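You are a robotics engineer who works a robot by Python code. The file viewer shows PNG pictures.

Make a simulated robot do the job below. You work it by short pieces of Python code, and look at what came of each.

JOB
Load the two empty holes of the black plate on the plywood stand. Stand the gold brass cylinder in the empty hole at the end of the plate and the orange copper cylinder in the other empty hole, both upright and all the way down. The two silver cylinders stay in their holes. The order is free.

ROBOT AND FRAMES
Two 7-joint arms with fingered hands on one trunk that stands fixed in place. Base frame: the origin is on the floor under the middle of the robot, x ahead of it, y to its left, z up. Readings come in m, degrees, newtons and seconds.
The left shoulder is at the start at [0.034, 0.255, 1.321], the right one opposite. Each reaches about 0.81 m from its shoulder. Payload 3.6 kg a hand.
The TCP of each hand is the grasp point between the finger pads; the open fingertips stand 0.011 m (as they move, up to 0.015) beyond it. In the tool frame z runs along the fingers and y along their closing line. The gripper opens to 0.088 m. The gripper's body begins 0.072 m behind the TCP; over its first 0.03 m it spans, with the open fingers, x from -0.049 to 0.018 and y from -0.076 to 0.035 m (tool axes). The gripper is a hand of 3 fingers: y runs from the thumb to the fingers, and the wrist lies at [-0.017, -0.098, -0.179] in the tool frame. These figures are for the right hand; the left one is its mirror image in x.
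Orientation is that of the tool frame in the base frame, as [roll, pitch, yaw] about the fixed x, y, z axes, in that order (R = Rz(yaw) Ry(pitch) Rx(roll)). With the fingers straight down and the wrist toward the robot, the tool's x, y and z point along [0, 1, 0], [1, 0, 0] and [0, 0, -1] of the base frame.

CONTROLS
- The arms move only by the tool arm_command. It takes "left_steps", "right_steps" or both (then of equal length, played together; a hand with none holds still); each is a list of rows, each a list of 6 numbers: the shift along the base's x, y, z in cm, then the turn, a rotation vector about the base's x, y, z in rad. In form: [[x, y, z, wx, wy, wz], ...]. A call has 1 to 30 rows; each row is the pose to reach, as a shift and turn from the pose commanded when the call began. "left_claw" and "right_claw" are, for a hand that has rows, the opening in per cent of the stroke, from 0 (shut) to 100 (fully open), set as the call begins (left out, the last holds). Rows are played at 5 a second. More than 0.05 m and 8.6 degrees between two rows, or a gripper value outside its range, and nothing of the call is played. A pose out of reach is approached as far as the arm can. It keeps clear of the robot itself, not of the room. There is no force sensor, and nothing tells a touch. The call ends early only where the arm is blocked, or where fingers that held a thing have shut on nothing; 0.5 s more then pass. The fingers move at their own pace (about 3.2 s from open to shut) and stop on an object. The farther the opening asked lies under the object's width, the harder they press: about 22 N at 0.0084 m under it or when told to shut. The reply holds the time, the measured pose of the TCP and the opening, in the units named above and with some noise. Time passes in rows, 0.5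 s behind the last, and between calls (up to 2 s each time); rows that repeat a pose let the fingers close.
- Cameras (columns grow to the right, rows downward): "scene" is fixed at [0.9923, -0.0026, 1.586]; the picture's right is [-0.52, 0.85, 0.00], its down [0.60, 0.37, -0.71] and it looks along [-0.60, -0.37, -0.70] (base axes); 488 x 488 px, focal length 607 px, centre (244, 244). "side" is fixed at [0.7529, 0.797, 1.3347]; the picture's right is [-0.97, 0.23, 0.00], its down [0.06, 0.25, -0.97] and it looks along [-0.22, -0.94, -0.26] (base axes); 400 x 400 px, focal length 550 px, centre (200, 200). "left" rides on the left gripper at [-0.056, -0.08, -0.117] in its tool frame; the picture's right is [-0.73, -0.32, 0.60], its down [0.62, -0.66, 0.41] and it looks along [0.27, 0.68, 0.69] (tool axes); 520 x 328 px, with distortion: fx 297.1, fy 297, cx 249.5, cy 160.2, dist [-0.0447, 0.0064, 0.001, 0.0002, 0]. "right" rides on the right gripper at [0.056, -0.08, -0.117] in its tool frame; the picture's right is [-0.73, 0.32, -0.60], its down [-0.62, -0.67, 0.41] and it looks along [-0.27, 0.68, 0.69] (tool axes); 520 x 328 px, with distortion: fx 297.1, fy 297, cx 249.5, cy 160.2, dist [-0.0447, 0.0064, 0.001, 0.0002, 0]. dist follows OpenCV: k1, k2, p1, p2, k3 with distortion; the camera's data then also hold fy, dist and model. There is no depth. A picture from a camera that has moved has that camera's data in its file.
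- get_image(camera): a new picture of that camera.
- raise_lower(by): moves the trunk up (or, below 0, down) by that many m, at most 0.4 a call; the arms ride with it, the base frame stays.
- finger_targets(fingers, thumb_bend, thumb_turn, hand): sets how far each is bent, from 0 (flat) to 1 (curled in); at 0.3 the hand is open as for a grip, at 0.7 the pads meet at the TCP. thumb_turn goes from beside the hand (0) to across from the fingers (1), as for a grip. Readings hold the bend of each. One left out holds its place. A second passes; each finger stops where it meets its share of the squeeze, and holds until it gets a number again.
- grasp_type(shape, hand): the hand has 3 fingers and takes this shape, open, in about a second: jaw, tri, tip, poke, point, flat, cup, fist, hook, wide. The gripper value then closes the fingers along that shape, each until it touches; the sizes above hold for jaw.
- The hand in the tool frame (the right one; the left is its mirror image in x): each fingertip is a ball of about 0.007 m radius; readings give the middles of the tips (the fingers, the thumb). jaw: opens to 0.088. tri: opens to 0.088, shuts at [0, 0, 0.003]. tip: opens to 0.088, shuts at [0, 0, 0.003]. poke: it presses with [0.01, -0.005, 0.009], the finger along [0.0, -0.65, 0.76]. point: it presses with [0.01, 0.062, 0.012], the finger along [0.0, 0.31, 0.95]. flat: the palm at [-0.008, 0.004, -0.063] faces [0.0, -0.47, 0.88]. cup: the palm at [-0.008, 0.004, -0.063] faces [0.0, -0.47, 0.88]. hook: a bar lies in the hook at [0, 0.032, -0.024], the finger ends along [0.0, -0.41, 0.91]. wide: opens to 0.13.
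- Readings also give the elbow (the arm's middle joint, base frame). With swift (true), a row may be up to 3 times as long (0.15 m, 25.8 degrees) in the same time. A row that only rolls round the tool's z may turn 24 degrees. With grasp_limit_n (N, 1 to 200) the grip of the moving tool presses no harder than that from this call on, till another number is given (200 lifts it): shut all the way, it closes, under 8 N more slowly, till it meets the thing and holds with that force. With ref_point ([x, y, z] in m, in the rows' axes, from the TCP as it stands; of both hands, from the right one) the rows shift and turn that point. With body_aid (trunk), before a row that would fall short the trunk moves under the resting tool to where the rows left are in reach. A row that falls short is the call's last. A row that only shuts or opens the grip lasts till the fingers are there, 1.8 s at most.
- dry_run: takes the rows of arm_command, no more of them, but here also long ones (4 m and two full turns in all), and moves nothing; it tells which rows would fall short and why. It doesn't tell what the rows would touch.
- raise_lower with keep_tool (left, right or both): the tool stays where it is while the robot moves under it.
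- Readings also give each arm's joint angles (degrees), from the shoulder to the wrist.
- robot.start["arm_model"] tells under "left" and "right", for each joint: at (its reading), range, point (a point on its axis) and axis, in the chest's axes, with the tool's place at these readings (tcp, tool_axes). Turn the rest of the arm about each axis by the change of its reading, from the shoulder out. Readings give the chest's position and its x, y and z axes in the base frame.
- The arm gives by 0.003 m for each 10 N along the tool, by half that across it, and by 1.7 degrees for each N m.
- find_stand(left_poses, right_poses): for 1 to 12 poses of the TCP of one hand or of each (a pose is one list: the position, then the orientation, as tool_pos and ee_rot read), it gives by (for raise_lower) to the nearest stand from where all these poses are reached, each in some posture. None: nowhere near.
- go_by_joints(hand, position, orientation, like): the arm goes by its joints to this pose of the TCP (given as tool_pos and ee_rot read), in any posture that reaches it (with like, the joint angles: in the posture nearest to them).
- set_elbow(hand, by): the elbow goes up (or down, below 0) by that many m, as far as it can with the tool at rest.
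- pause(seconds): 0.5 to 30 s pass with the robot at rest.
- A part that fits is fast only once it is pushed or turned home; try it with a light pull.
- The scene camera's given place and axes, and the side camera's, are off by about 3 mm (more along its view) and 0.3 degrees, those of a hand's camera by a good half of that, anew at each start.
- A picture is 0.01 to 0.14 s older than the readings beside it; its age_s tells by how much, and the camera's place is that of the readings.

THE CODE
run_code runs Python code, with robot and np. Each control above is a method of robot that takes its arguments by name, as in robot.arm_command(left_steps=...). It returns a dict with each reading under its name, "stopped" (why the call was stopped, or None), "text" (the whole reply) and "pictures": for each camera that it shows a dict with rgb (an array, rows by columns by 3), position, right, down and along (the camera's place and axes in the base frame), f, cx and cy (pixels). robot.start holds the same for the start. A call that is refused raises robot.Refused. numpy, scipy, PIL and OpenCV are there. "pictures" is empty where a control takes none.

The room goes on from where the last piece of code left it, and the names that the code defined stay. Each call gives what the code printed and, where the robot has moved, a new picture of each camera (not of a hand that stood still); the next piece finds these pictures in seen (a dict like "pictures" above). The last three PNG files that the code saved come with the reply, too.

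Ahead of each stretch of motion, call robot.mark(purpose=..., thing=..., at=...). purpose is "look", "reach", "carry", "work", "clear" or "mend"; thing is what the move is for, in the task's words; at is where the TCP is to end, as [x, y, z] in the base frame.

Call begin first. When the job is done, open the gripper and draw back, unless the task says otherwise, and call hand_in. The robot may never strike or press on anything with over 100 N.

Request:
begin()

```text
The code runs in /workdir/runs/start0.
time_s: 0.0
left_tool_pos: [0.4119, -0.0486, 1.2699]
left_ee_rot: [-179.9, -0.1, 89.9]
left_width: 0.0875
left_shape: jaw
left_bend: [0.3, 0.3, 0.97]
left_fingertips: [[-0.0104, 0.0508, 0.0035], [0.0101, 0.0506, 0.0031], [0.0001, -0.0508, 0.0005]]
left_joint angles: [93.6, 1.7, -67.3, 103.8, 57.0, -115.4, 87.1]
left_elbow: [0.346, 0.2356, 1.3407]
right_tool_pos: [0.3104, -0.4362, 1.1599]
right_ee_rot: [-179.9, -0.1, 90.0]
right_width: 0.0875
right_shape: jaw
right_bend: [0.3, 0.3, 0.97]
right_fingertips: [[0.0102, 0.052, 0.0031], [-0.0097, 0.0507, 0.0029], [-0.0002, -0.0506, 0.0011]]
right_joint angles: [10.3, 143.3, -42.3, 139.1, 39.8, -5.7, 86.8]
right_elbow: [0.0211, -0.4577, 1.5611]
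trunk travel left (down, up): [-0.463, 0.295]
chest position: [0.0173, -0.0019, 1.3202]
chest axes: [[0.9993, -0.0004, -0.0376], [0.0004, 1.0, 0.0012], [0.0376, -0.0013, 0.9993]]
at 0 s; pictures: scene, right, left, side
```

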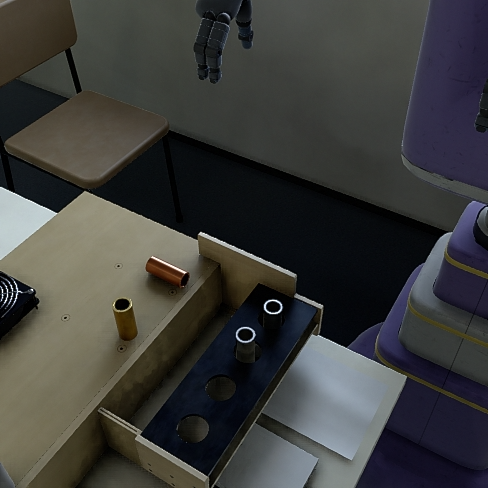

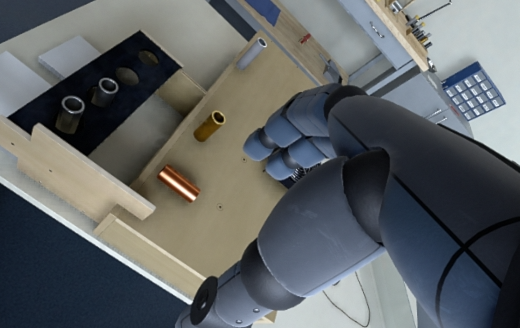

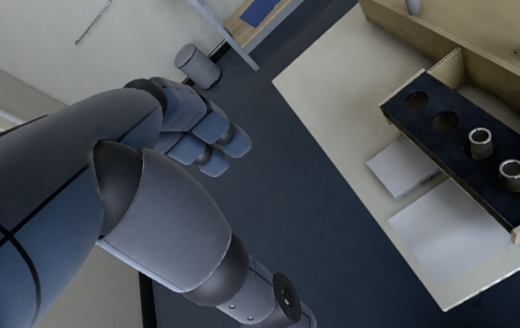

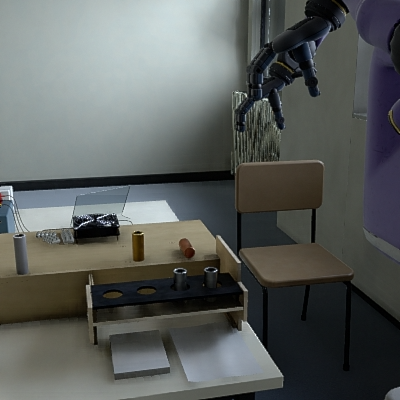

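```python
import cv2, json
from PIL import Image
S=robot.start
print(S.keys())
for k,p in S['pictures'].items():
    print(k,{a:b for a,b in p.items() if a!='rgb'})
print(S['arm_model'])
def up(p,box,s,name):
    im=Image.fromarray(np.asarray(p['rgb']).astype(np.uint8)).crop(box)
    im=im.resize((int(im.width*s),int(im.height*s)),Image.BICUBIC); im.save(name)
P=S['pictures']
up(P['scene'],(90,220,340,488),4,'a.png')
up(P['side'],(70,200,270,340),6,'b.png')
up(P['right'],(20,10,280,240),4,'c.png')
```

```text
dict_keys(['stopped', 'text', 'time_s', 'left_tool_pos', 'left_ee_rot', 'left_width', 'left_shape', 'left_bend', 'left_fingertips', 'left_joint angles', 'left_elbow', 'right_tool_pos', 'right_ee_rot', 'right_width', 'right_shape', 'right_bend', 'right_fingertips', 'right_joint angles', 'right_elbow', 'trunk travel left (down, up)', 'chest position', 'chest axes', 'pictures', 'arm_model'])
scene {'position': array([ 0.9923, -0.0026,  1.586 ]), 'right': array([-0.5223,  0.8527,  0.    ]), 'down': array([ 0.601 ,  0.3681, -0.7094]), 'along': array([-0.6049, -0.3705, -0.7048]), 'f': 606.6, 'cx': 244.0, 'cy': 244.0, 'age_s': 0.058}
right {'position': array([ 0.2303, -0.3804,  1.2768]), 'right': array([ 0.3182, -0.7351,  0.5986]), 'down': array([-0.6652, -0.623 , -0.4115]), 'along': array([ 0.6754, -0.2672, -0.6872]), 'f': 297.1, 'cx': 249.5, 'cy': 160.2, 'fy': 297.0, 'dist': array([-0.0447,  0.0064,  0.001 ,  0.0002,  0.    ]), 'model': 'radial', 'age_s': 0.052}
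left {'position': array([ 0.3313, -0.1028,  1.3868]), 'right': array([-0.3202, -0.7344, -0.5984]), 'down': array([-0.6654,  0.6239, -0.4097]), 'along': array([ 0.6742,  0.267 , -0.6886]), 'f': 297.1, 'cx': 249.5, 'cy': 160.2, 'fy': 297.0, 'dist': array([-0.0447,  0.0064,  0.001 ,  0.0002,  0.    ]), 'model': 'radial', 'age_s': 0.023}
side {'position': array([0.7529, 0.797 , 1.3347]), 'right': array([-0.9733,  0.2295,  0.    ]), 'down': array([ 0.0597,  0.2533, -0.9656]), 'along': array([-0.2216, -0.9398, -0.2602]), 'f': 549.5, 'cx': 200.0, 'cy': 200.0, 'age_s': 0.085}
{'left': {'at': [93.59, 1.65, -67.28, 103.76, 56.97, -115.38, 87.11], 'range': [[-66.0, 170.0], [-23.0, 147.0], [-147.0, 147.0], [2.0, 144.0], [-164.0, 164.0], [-115.0, 115.0], [-172.0, 172.0]], 'point': [[0.0171, 0.1882, 0.0005], [0.0171, 0.2563, 0.0004], [0.1105, 0.259, 0.0065], [0.3284, 0.2384, 0.0319], [0.3349, 0.1497, 0.0698], [0.2887, -0.0269, 0.1407], [0.3235, -0.027, 0.098]], 'axis': [[0.0, -1.0, 0.0012], [-0.0647, 0.0012, 0.9979], [-0.9975, -0.0289, -0.0646], [0.0708, -0.3873, -0.9192], [0.2358, 0.9019, -0.3618], [-0.774, -0.0508, -0.6311], [-0.632, 0.0009, 0.775]], 'slides': [False, False, False, False, False, False, False], 'tcp': [0.3934, -0.0439, -0.0344], 'tool_axes': [[0.0002, 1.0, -0.001], [0.9993, -0.0002, 0.0383], [0.0383, -0.001, -0.9993]]}, 'right': {'at': [10.27, 143.31, -42.26, 139.15, 39.8, -5.66, 86.83], 'range': [[-66.0, 170.0], [-23.0, 147.0], [-147.0, 147.0], [2.0, 144.0], [-164.0, 164.0], [-115.0, 115.0], [-172.0, 172.0]], 'point': [[0.0171, -0.1849, 0.001], [0.0171, -0.253, 0.0011], [0.0036, -0.3088, 0.075], [-0.0047, -0.4548, 0.2398], [0.0685, -0.469, 0.1783], [0.1925, -0.4498, 0.0279], [0.2272, -0.4498, -0.0147]], 'axis': [[0.0, -1.0, 0.0012], [-0.9836, -0.0002, -0.1803], [-0.1446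, -0.5965, 0.7895], [0.5818, 0.5941, 0.5555], [0.6329, 0.0982, -0.768], [0.774, -0.0546, 0.6309], [0.6318, -0.0002, -0.7751]], 'slides': [False, False, False, False, False, False, False], 'tcp': [0.2971, -0.4331, -0.1472], 'tool_axes': [[-0.0004, 1.0, -0.0006], [0.9993, 0.0004, 0.0381], [0.0381, -0.0006, -0.9993]]}}
at 0 s; pictures: a.png, b.png, c.png
```

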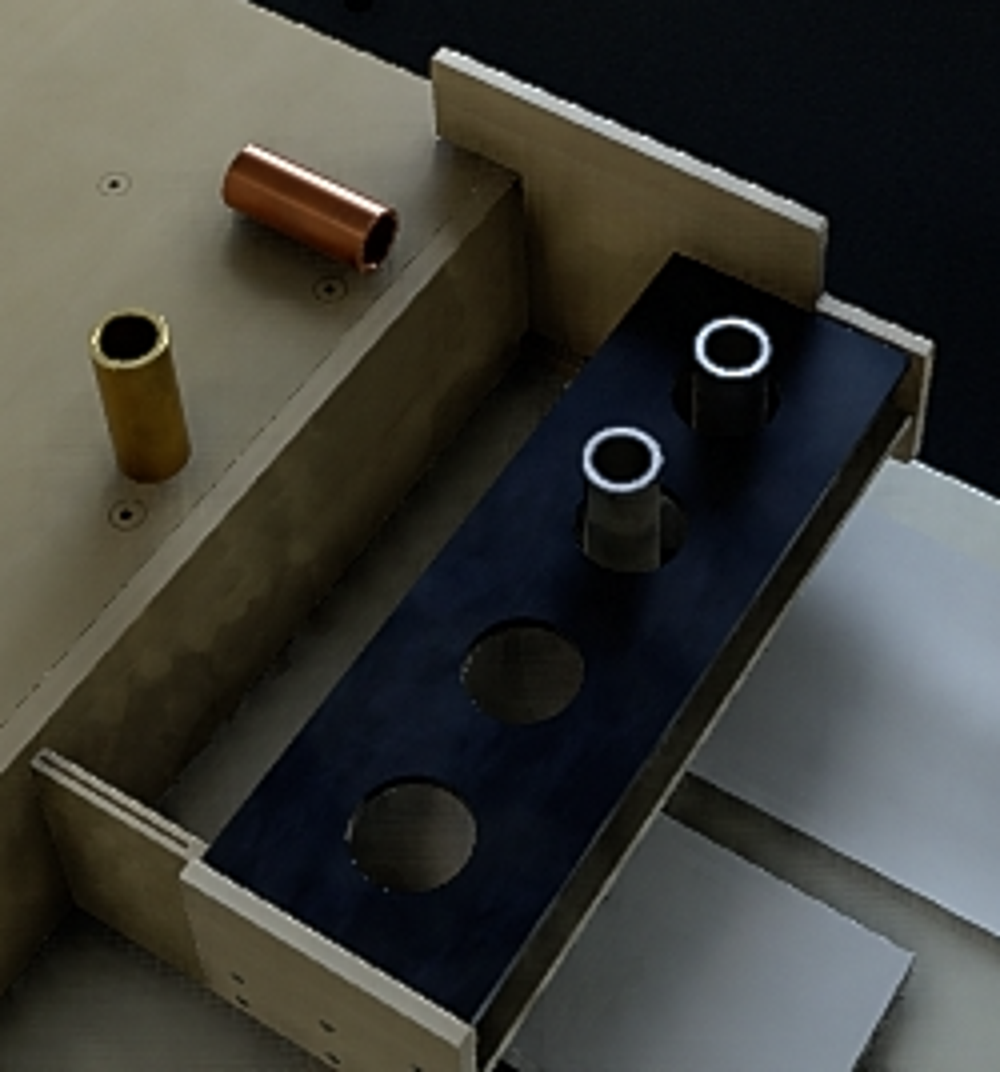

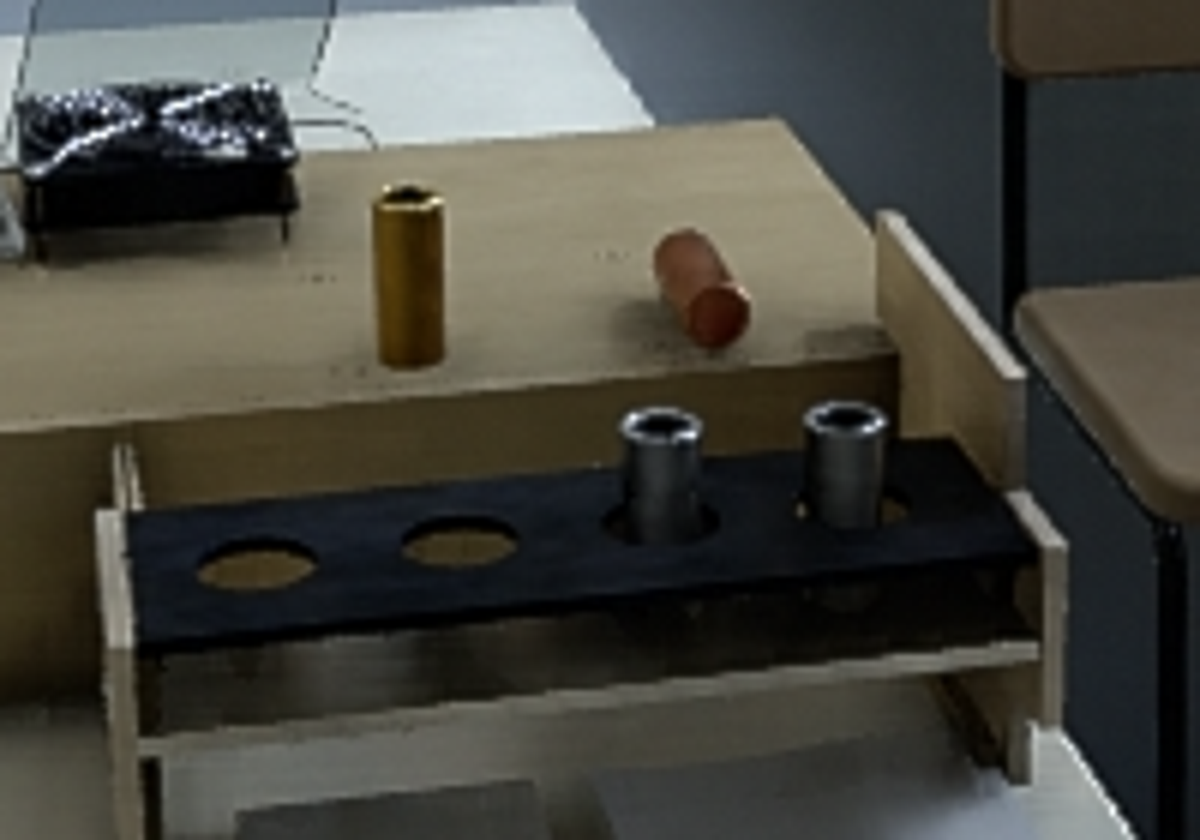

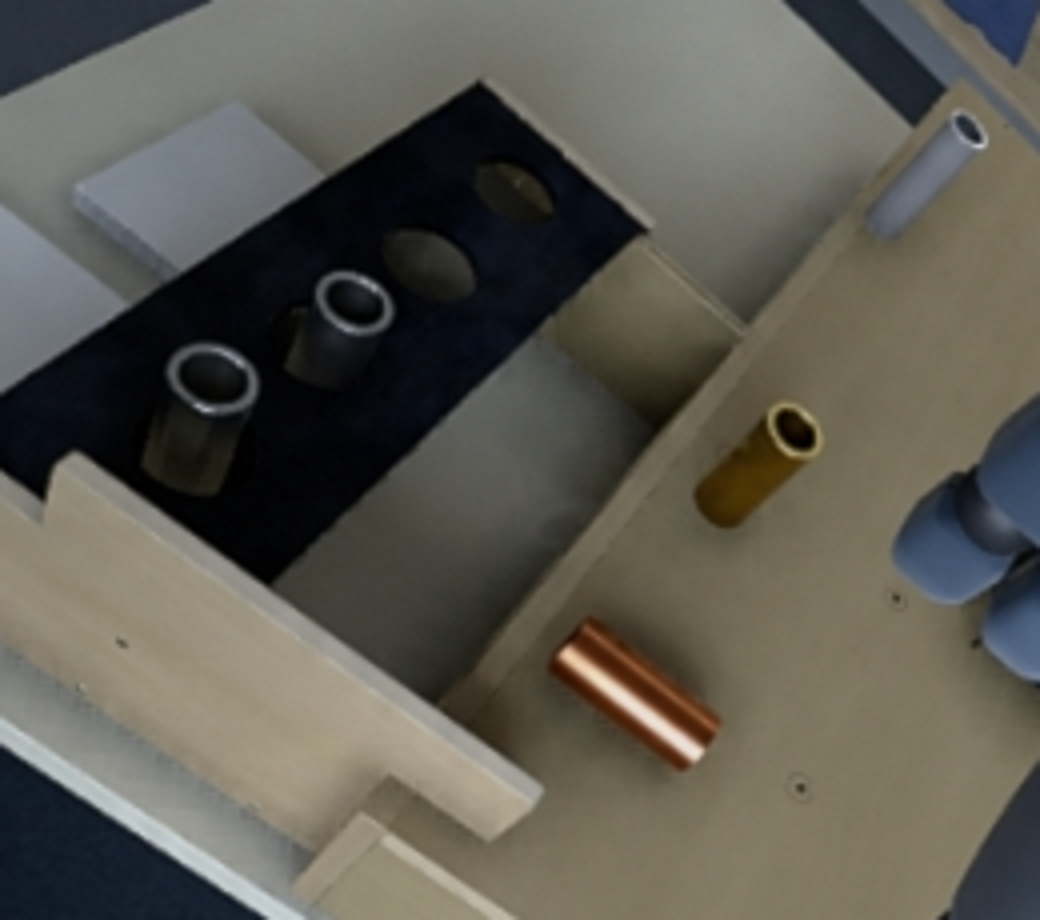

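```python
def avg(cam,n=8):
    ims=[];
    for i in range(n):
        r=robot.get_image(camera=cam); p=r['pictures'][cam]; ims.append(np.asarray(p['rgb']).astype(float))
    q=dict(p); q['rgb']=np.mean(ims,0); return q
A={c:avg(c) for c in ['scene','side','right','left']}
def ray(p,uv):
    u,v=uv
    if 'dist' in p:
        K=np.array([[p['f'],0,p['cx']],[0,p['fy'],p['cy']],[0,0,1.]])
        x,y=cv2.undistortPoints(np.array([[[u,v]]],float),K,np.array(p['dist'],float))[0,0]
    else: x,y=(u-p['cx'])/p['f'],(v-p['cy'])/p['f']
    d=x*np.array(p['right'])+y*np.array(p['down'])+np.array(p['along'])
    return np.array(p['position']),d/np.linalg.norm(d)
def proj(p,X):
    X=np.atleast_2d(X)-np.array(p['position'])
    x=X@np.array(p['right']);y=X@np.array(p['down']);z=X@np.array(p['along'])
    x=x/z;y=y/z
    if 'dist' in p:
        k1,k2,p1,p2,k3=p['dist'];r2=x*x+y*y;g=1+k1*r2+k2*r2**2+k3*r2**3
        x,y=x*g+2*p1*x*y+p2*(r2+2*x*x),y*g+p1*(r2+2*y*y)+2*p2*x*y
    return np.stack([p['cx']+p['f']*x,p['cy']+p.get('fy',p['f'])*y],1)
def tri(obs):
    M=np.zeros((3,3));b=np.zeros(3)
    for p,uv in obs:
        o,d=ray(p,uv);Q=np.eye(3)-np.outer(d,d);M+=Q;b+=Q@o
    X=np.linalg.solve(M,b)
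    return X,[np.round(proj(p,X)[0]-np.array(uv),1) for p,uv in obs]
def onz(p,uv,z):
    o,d=ray(p,uv);return o+d*(z-o[2])/d[2]
def upg(p,box,s,name,g=0.6,grid=10):
    a=np.clip(np.asarray(p['rgb'])/255.,0,1)**g*255
    im=Image.fromarray(a.astype(np.uint8)).crop(box)
    im=np.array(im.resize((int(im.width*s),int(im.height*s)),Image.BICUBIC))
    if grid:
        for u in range((box[0]//grid+1)*grid,box[2],grid):
            x=int((u-box[0])*s); cv2.line(im,(x,0),(x,8),(255,255,0),1); cv2.putText(im,str(u),(x-12,20),0,0.35,(255,255,0),1)
        for v in range((box[1]//grid+1)*grid,box[3],grid):
            y=int((v-box[1])*s); cv2.line(im,(0,y),(8,y),(255,255,0),1); cv2.putText(im,str(v),(10,y+4),0,0.35,(255,255,0),1)
    Image.fromarray(im).save(name)
sc,sd,rt,lf=A['scene'],A['side'],A['right'],A['left']
a=lambda x,y:(90+x/4,220+y/4); b=lambda x,y:(70+x/6,200+y/6); c=lambda x,y:(20+x/4,10+y/4)
pts={'brass top':[(sc,a(131,338)),(sd,b(409,197)),(rt,c(796,431))],
'sil1 top':[(sc,a(732,347)),(sd,b(845,416)),(rt,c(212,379))],
'sil2 top':[(sc,a(623,459)),(sd,b(662,423)),(rt,c(354,302))],
'hole3':[(sc,a(522,671)),(sd,b(460,540)),(rt,c(429,264))],
'hole4':[(sc,a(412,833)),(sd,b(257,564)),(rt,c(514,191))],
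'cu end near':[(sc,a(379,238)),(sd,b(719,315)),(rt,c(570,642))],
'cu end far':[(sc,a(240,176)),(sd,b(685,258)),(rt,c(703,745))],
}
for k,o in pts.items(): print(k,*tri(o), tri(o[:2])[0])
upg(lf,(360,40,520,260),5,'a.png')
upg(sc,(100,240,200,350),10,'b.png',0.8)
upg(sd,(120,220,250,320),9,'c.png',0.7)
```

```text
brass top [ 0.61287044 -0.43447142  0.92113229] [array([ 1. , -0.7]), array([-0.2,  0.7]), array([ 1. , -0.2])] [ 0.61342486 -0.43498854  0.92186906]
sil1 top [ 0.47870553 -0.26340466  0.8849952 ] [array([ 1.9, -0.4]), array([0.2, 0.5]), array([2.7, 0.2])] [ 0.47929512 -0.26577568  0.8845723 ]
sil2 top [ 0.5438974  -0.27172049  0.88506475] [array([ 1.6, -0.5]), array([-0. ,  0.6]), array([1.8, 0.1])] [ 0.54441062 -0.27350295  0.8849207 ]
hole3 [ 0.61691308 -0.26835325  0.8488398 ] [array([ 1.6, -0.5]), array([0.1, 0.7]), array([ 1.8, -0. ])] [ 0.61784046 -0.26985585  0.8492981 ]
hole4 [ 0.68799012 -0.26592391  0.84900483] [array([ 1.3, -0.2]), array([0. , 0.4]), array([1.2, 0.1])] [ 0.68849187 -0.26737819  0.84902162]
cu end near [ 0.49209127 -0.41638639  0.86860657] [array([ 1.5, -0.2]), array([-0.1,  0.4]), array([1.7, 0. ])] [ 0.49218272 -0.41871118  0.86824723]
cu end far [ 0.49241874 -0.48462356  0.86801253] [array([ 1.9, -0.7]), array([-0.3,  0.9]), array([ 2.1, -0.2])] [ 0.4927909  -0.48706866  0.86814172]
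at 0 s; pictures: a.png, b.png, c.png
```

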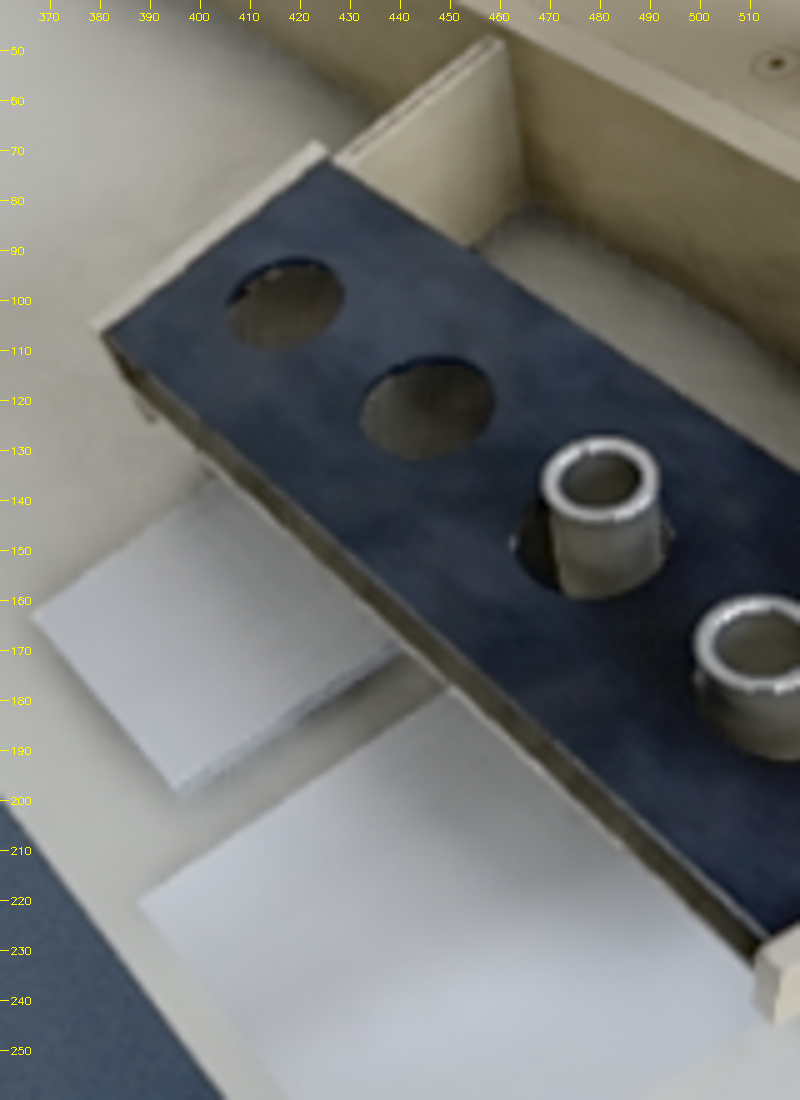

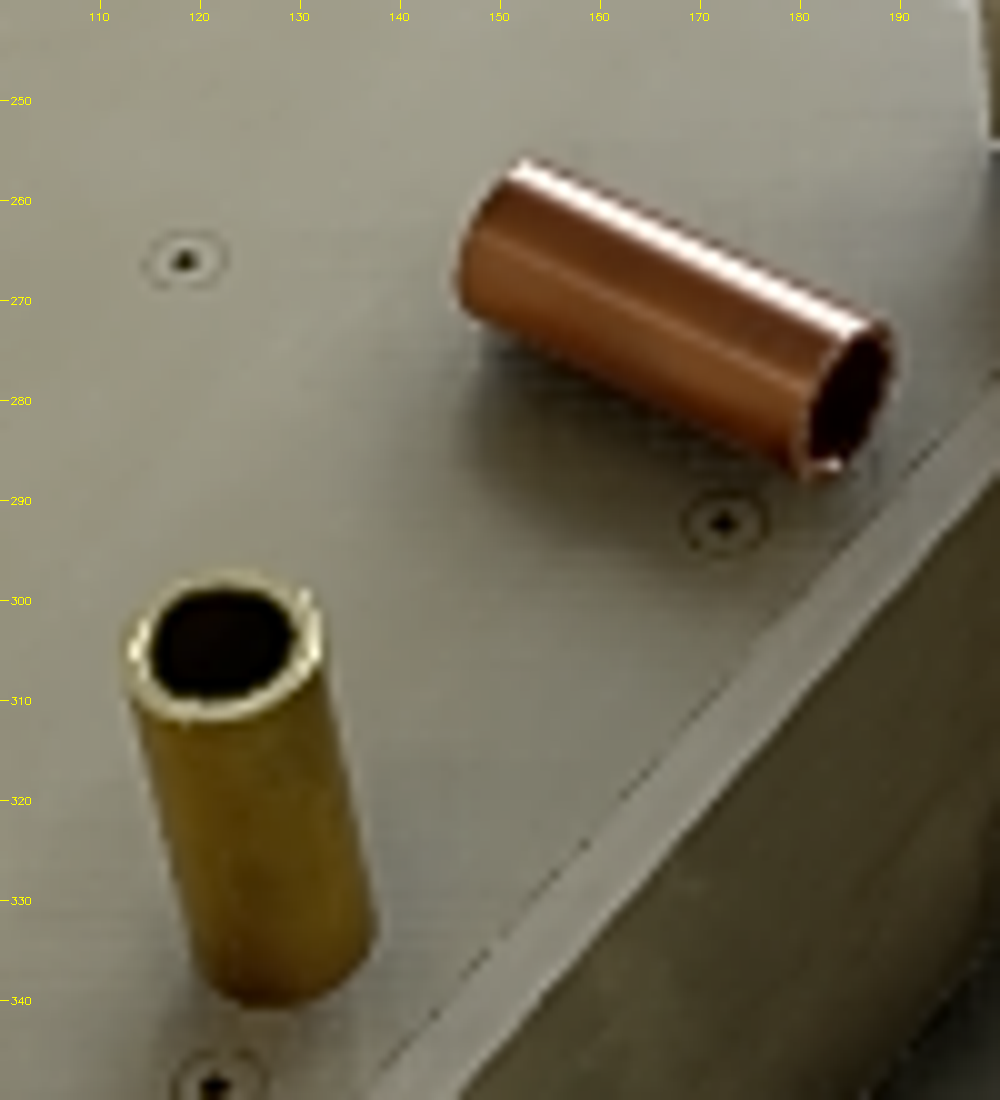

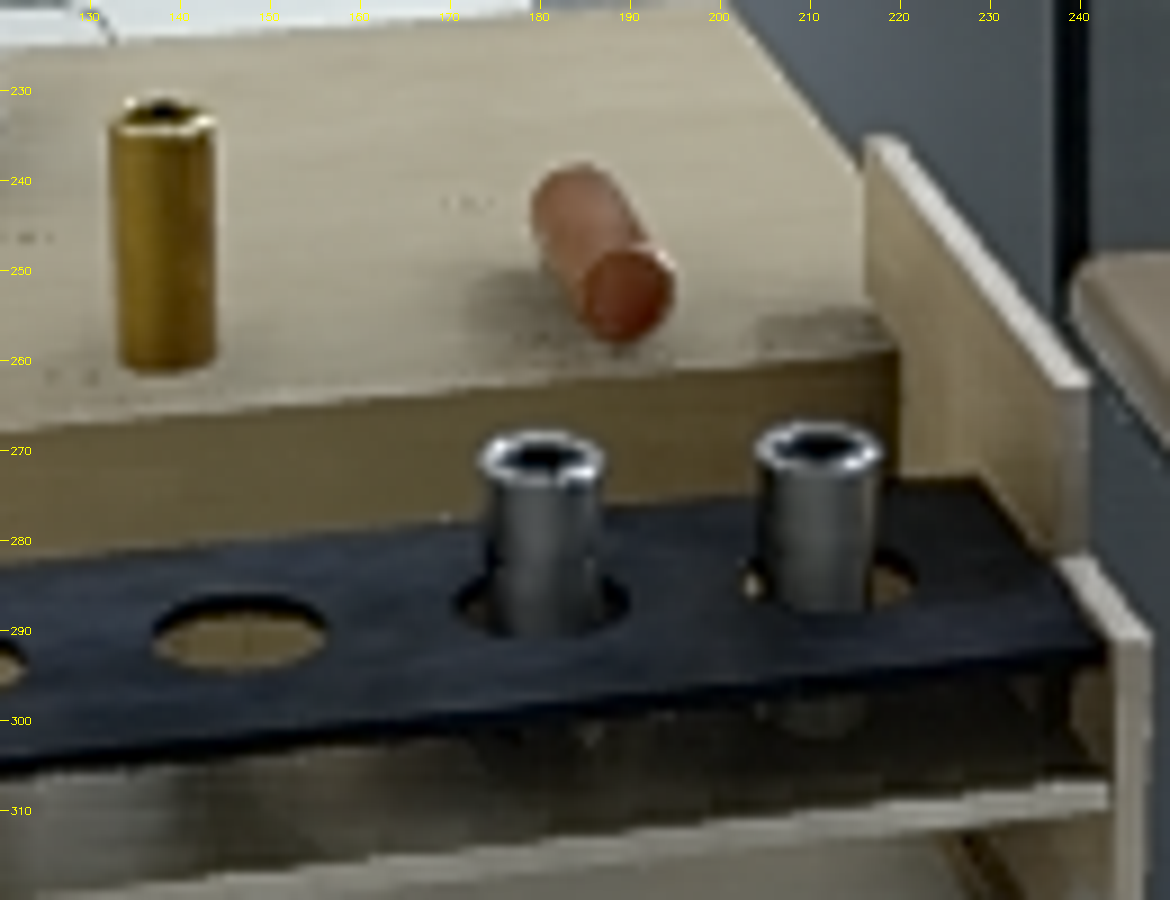

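```python
from scipy.spatial.transform import Rotation as Ro
from scipy.optimize import least_squares
upg(sc,(130,225,340,488),5,'a.png',0.55)
upg(rt,(0,10,290,260),4.5,'b.png',0.6)
upg(sd,(0,200,290,400),4.5,'c.png',0.6)
R0=np.array([[0,1,0],[1,0,0],[0,0,-1.]]).T
def eul(R): return list(np.round(Ro.from_matrix(R).as_euler('xyz',degrees=True),2))
def Rx(a): return Ro.from_euler('x',a,degrees=True).as_matrix()
def Ry(a): return Ro.from_euler('y',a,degrees=True).as_matrix()
def Rz(a): return Ro.from_euler('z',a,degrees=True).as_matrix()
poses={'brass':[0.613,-0.434,0.908]+eul(R0),'h4':[0.688,-0.266,0.872]+eul(R0),'h4up':[0.688,-0.266,0.95]+eul(R0),
'cu':[0.492,-0.428,0.873]+eul(Rx(-35)@R0),'h3':[0.617,-0.272,0.874]+eul(Rx(55)@R0),'h3b':[0.617,-0.272,0.874]+eul(Rz(-20)@Rx(55)@R0)}
for k,v in poses.items():
    print(k,v,robot.find_stand(right_poses=[[float(x) for x in v]])['text'])
print(robot.find_stand(right_poses=[[float(x) for x in v] for v in poses.values()])['text'])
```

```text
brass [0.613, -0.434, 0.908, np.float64(180.0), np.float64(0.0), np.float64(90.0)] by: -0.2
h4 [0.688, -0.266, 0.872, np.float64(180.0), np.float64(0.0), np.float64(90.0)] by: -0.3
h4up [0.688, -0.266, 0.95, np.float64(180.0), np.float64(0.0), np.float64(90.0)] by: -0.3
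cu [0.492, -0.428, 0.873, np.float64(180.0), np.float64(35.0), np.float64(90.0)] by: 0.0
h3 [0.617, -0.272, 0.874, np.float64(180.0), np.float64(-55.0), np.float64(90.0)] by: -0.3
h3b [0.617, -0.272, 0.874, np.float64(180.0), np.float64(-55.0), np.float64(70.0)] by: -0.2
by: -0.3
at 0 s; pictures: scene, side, a.png, b.png, c.png
```

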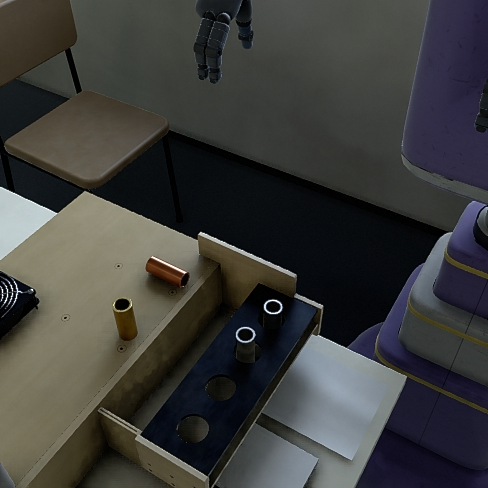

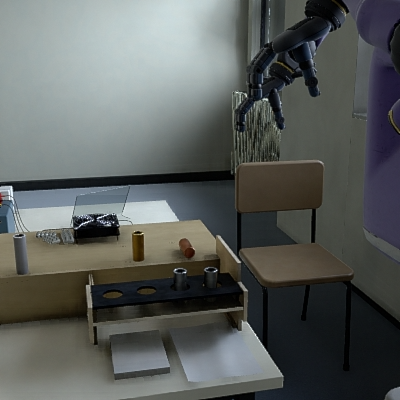

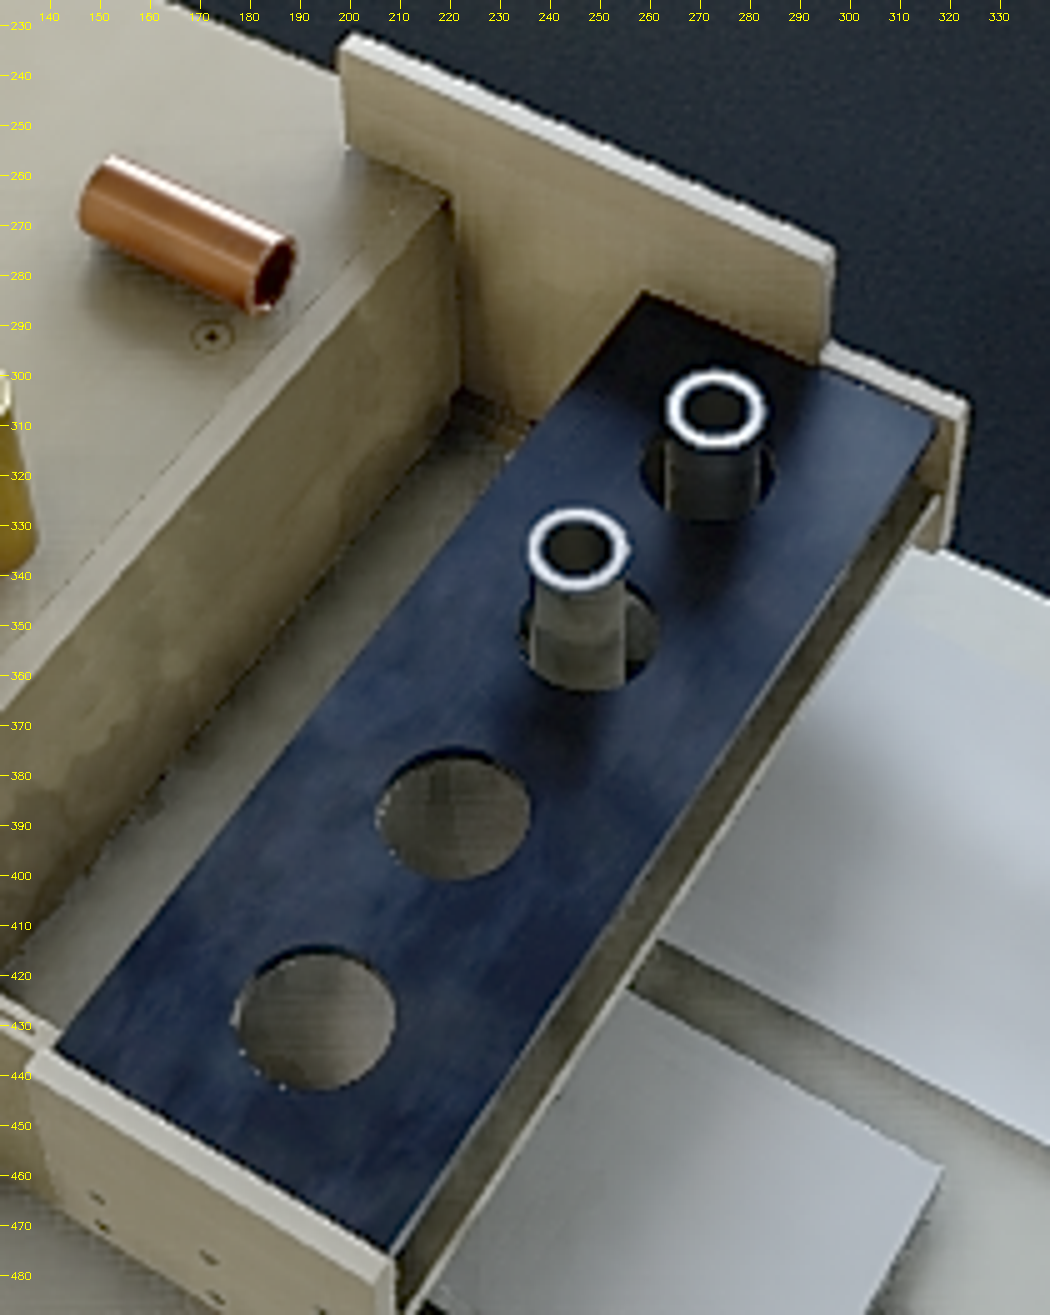

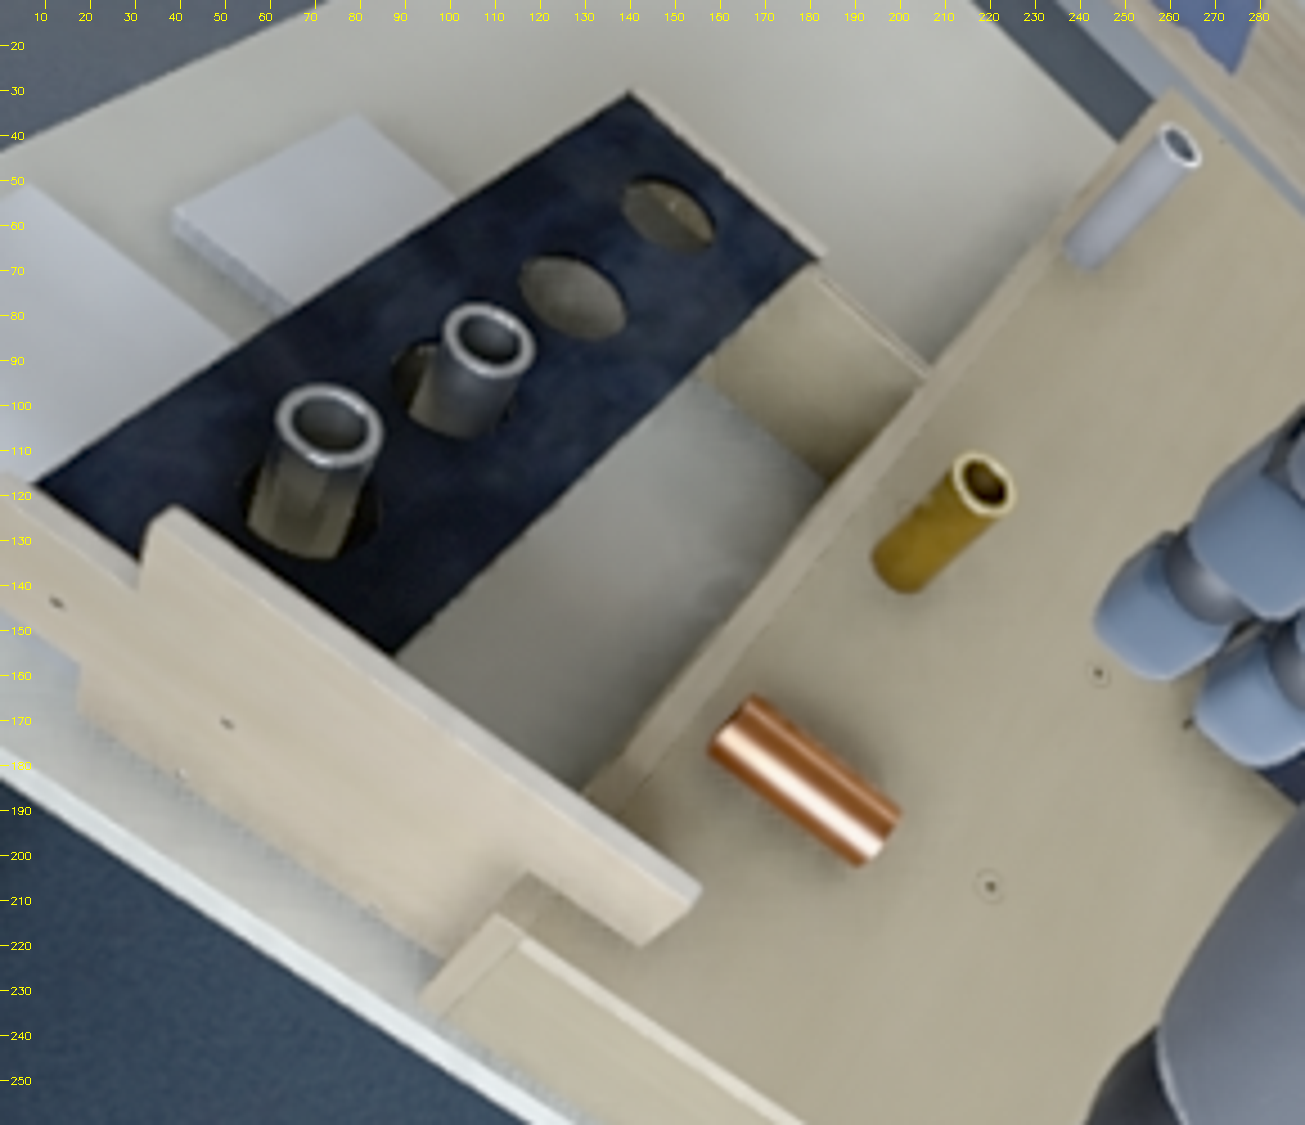

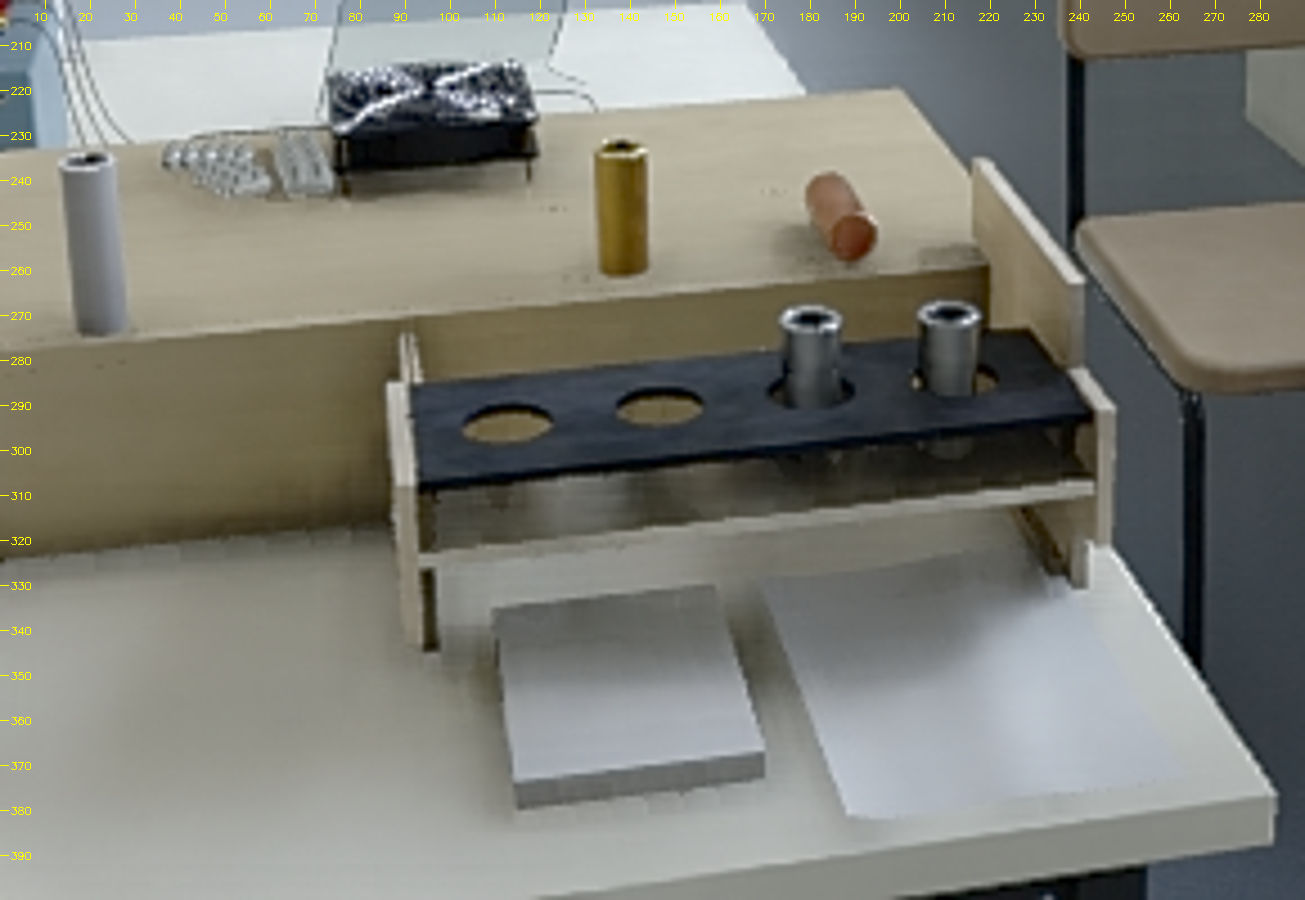

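```python
a=lambda x,y:(130+x/5,225+y/5); r_=lambda x,y:(x/4.5,10+y/4.5); s_=lambda x,y:(x/4.5,200+y/4.5); l_=lambda x,y:(360+x/5,40+y/5)
s9=lambda x,y:(120+x/9,220+y/9); a10=lambda x,y:(100+x/10,240+y/10)
OBS={
'brass':{'scene':a10(222,643),'side':s9(163,116),'right':r_(984,483)},
'sil1':{'scene':a(716,409),'side':s9(818,447),'right':r_(329,425),'left':l_(762,644)},
'sil2':{'scene':a(578,548),'side':s9(542,458),'right':r_(488,339),'left':l_(600,478)},
'h3':{'scene':a(453,814),'side':s9(240,633),'right':r_(573,297),'left':l_(427,407)},
'h4':{'scene':a(315,1018),'side':s_(508,423),'right':r_(668,214),'left':l_(285,303)},
'pc_far_r':{'scene':a(54,1048),'side':s_(411,383),'right':r_(820,260),'left':l_(327,157)},
'pc_far_l':{'scene':a(392,1254),'side':s_(417,483),'right':r_(630,90),'left':l_(103,332)},
'pc_near_r':{'scene':a(645,290),'side':s9(979,477)},
'pc_near_l':{'scene':a(938,415),'right':r_(31,484)},
'screwA':{'scene':a10(185,261),'right':r_(990,886),'side':s9(467,204)},
'pad1':{'scene':a(945,1166),'side':s_(765,749),'right':r_(173,209),'left':l_(178,791)},
'pad2':{'side':s_(515,783),'right':r_(355,113),'left':l_(31,615)},
'wall_a':{'scene':a(353,32),'side':s9(893,135),'right':r_(694,901)},
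'wall_b':{'scene':a(835,247),'side':s9(1089,378),'right':r_(155,518)},
}
def adj(p,d):
    q=dict(p);R=Ro.from_rotvec(d[3:]).as_matrix()
    q['position']=np.array(p['position'])+d[:3]
    for k in('right','down','along'): q[k]=R@np.array(p[k])
    return q
cams=['scene','side','right','left']; names=list(OBS)
X0=np.array([tri([(A[c],uv) for c,uv in OBS[n].items()])[0] for n in names])
def res(v):
    D=v[:24].reshape(4,6);X=v[24:].reshape(-1,3);out=[]
    C={c:adj(A[c],D[i]) for i,c in enumerate(cams)}
    for i,n in enumerate(names):
        for c,uv in OBS[n].items(): out+=list((proj(C[c],X[i])[0]-uv)/0.35)
    for i,c in enumerate(cams):
        k=1 if i<2 else 0.6
        out+=list(D[i,:3]/(0.002*k))+list(D[i,3:]/np.radians(0.2*k))
    return np.array(out)
sol=least_squares(res,np.r_[np.zeros(24),X0.ravel()],loss='soft_l1',x_scale=0.001)
D=sol.x[:24].reshape(4,6);X=dict(zip(names,sol.x[24:].reshape(-1,3)))
np.set_printoptions(precision=4,suppress=True,linewidth=150)
print(D[:,:3]*1000,np.degrees(D[:,3:]))
C={c:adj(A[c],D[i]) for i,c in enumerate(cams)}
for n in names: print(n,X[n],[np.round(proj(C[c],X[n])[0]-uv,1).tolist() for c,uv in OBS[n].items()])
def circle(c,ax,r,n=48):
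    ax=np.array(ax,float);ax/=np.linalg.norm(ax);u=np.cross(ax,[1,0,0.01]);u/=np.linalg.norm(u);w=np.cross(ax,u)
    t=np.linspace(0,2*np.pi,n);return np.array(c)+r*(np.outer(np.cos(t),u)+np.outer(np.sin(t),w))
def over(p,box,s,curves,g=0.7):
    a=np.clip(np.asarray(p['rgb'])/255.,0,1)**g*255
    im=Image.fromarray(a.astype(np.uint8)).crop(box)
    im=np.array(im.resize((int(im.width*s),int(im.height*s)),Image.BICUBIC))
    for cu in curves:
        uv=(proj(p,cu)-np.array(box[:2]))*s
        cv2.polylines(im,[np.round(uv*8).astype(np.int32)],False,(0,255,0),1,cv2.LINE_AA,3)
    return im
zd=X['screwA'][2]
cn=tri([(C['scene'],a10(847,396)),(C['side'],s9(628,295)),(C['right'],r_(731,722))]);cf=tri([(C['scene'],a10(503,237)),(C['side'],s9(577,210)),(C['right'],r_(880,840))])
print(cn,cf,np.linalg.norm(cn[0]-cf[0]))
bt=X['brass']
cur=[circle(bt,[0,0,1],.0142),circle([bt[0],bt[1],zd],[0,0,1],.0142),circle(cn[0],cn[0]-cf[0],.0135),circle(cf[0],cn[0]-cf[0],.0135),circle(X['h3'],[0,0,1],.022),circle(X['h4'],[0,0,1],.022),circle(X['sil2'],[0,0,1],.0145)]
Image.fromarray(over(C['scene'],(100,240,270,450),6,cur)).save('a.png')
Image.fromarray(over(C['side'],(95,220,225,320),9,cur)).save('b.png')
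Image.fromarray(over(C['right'],(85,40,240,215),7,cur)).save('c.png')
```

```text
[[-0.9215  0.428   0.1201]
 [-0.1674  1.0309  0.1477]
 [ 0.0625  0.1945  0.3335]
 [ 0.3086 -0.8121 -0.4454]] [[ 0.0484 -0.0244 -0.4233]
 [ 0.0944  0.0363 -0.0461]
 [-0.0032  0.0086  0.1067]
 [-0.0418  0.0017 -0.0611]]
brass [ 0.6112 -0.4315  0.9213] [[0.0, 0.0], [-0.0, -0.0], [0.0, 0.0]]
sil1 [ 0.4775 -0.26    0.8841] [[0.4, -0.0], [0.2, 0.2], [0.2, 0.1], [-0.0, -0.2]]
sil2 [ 0.5429 -0.269   0.8845] [[0.2, 0.1], [0.0, -0.1], [0.3, 0.0], [-0.0, 0.1]]
h3 [ 0.6159 -0.2657  0.8481] [[0.2, 0.0], [0.0, 0.2], [0.4, -0.2], [0.2, 0.0]]
h4 [ 0.6869 -0.2635  0.8488] [[0.1, -0.1], [-0.2, -0.0], [0.3, 0.1], [-0.1, 0.2]]
pc_far_r [ 0.7291 -0.318   0.8486] [[-0.2, -0.4], [-0.5, 0.3], [-1.2, -0.4], [0.1, 0.0]]
pc_far_l [ 0.7302 -0.211   0.8492] [[-0.2, 0.1], [0.0, -0.3], [-0.4, 0.0], [0.0, 0.1]]
pc_near_r [ 0.4207 -0.3173  0.8485] [[-0.1, 0.2], [0.2, -0.2]]
pc_near_l [ 0.4207 -0.2125  0.8516] [[-0.2, 0.0], [-0.1, -0.0]]
screwA [ 0.5121 -0.5323  0.8537] [[0.0, 0.0], [0.1, -0.0], [0.2, 0.1]]
pad1 [ 0.5937 -0.1159  0.7558] [[0.0, 0.1], [0.4, -0.0], [-0.1, 0.1], [-0.1, -0.8]]
pad2 [ 0.6995 -0.1164  0.7549] [[-0.1, -0.1], [-0.1, 0.0], [0.0, 0.0]]
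wall_a [ 0.4127 -0.4335  0.9004] [[-0.1, 0.0], [-0.1, -0.2], [-0.2, 0.0]]
wall_b [ 0.4128 -0.2556  0.8975] [[-0.1, -0.2], [-0.1, 0.2], [-0.1, -0.0]]
(array([ 0.4906, -0.4134,  0.8681]), [array([-0.1,  0.2]), array([ 0.1, -0.1]), array([-0.2,  0. ])]) (array([ 0.4902, -0.4816,  0.8676]), [array([ 0., -0.]), array([0.1, 0.1]), array([ 0.2, -0.2])]) 0.06822294544611157
at 0 s; pictures: a.png, b.png, c.png
```

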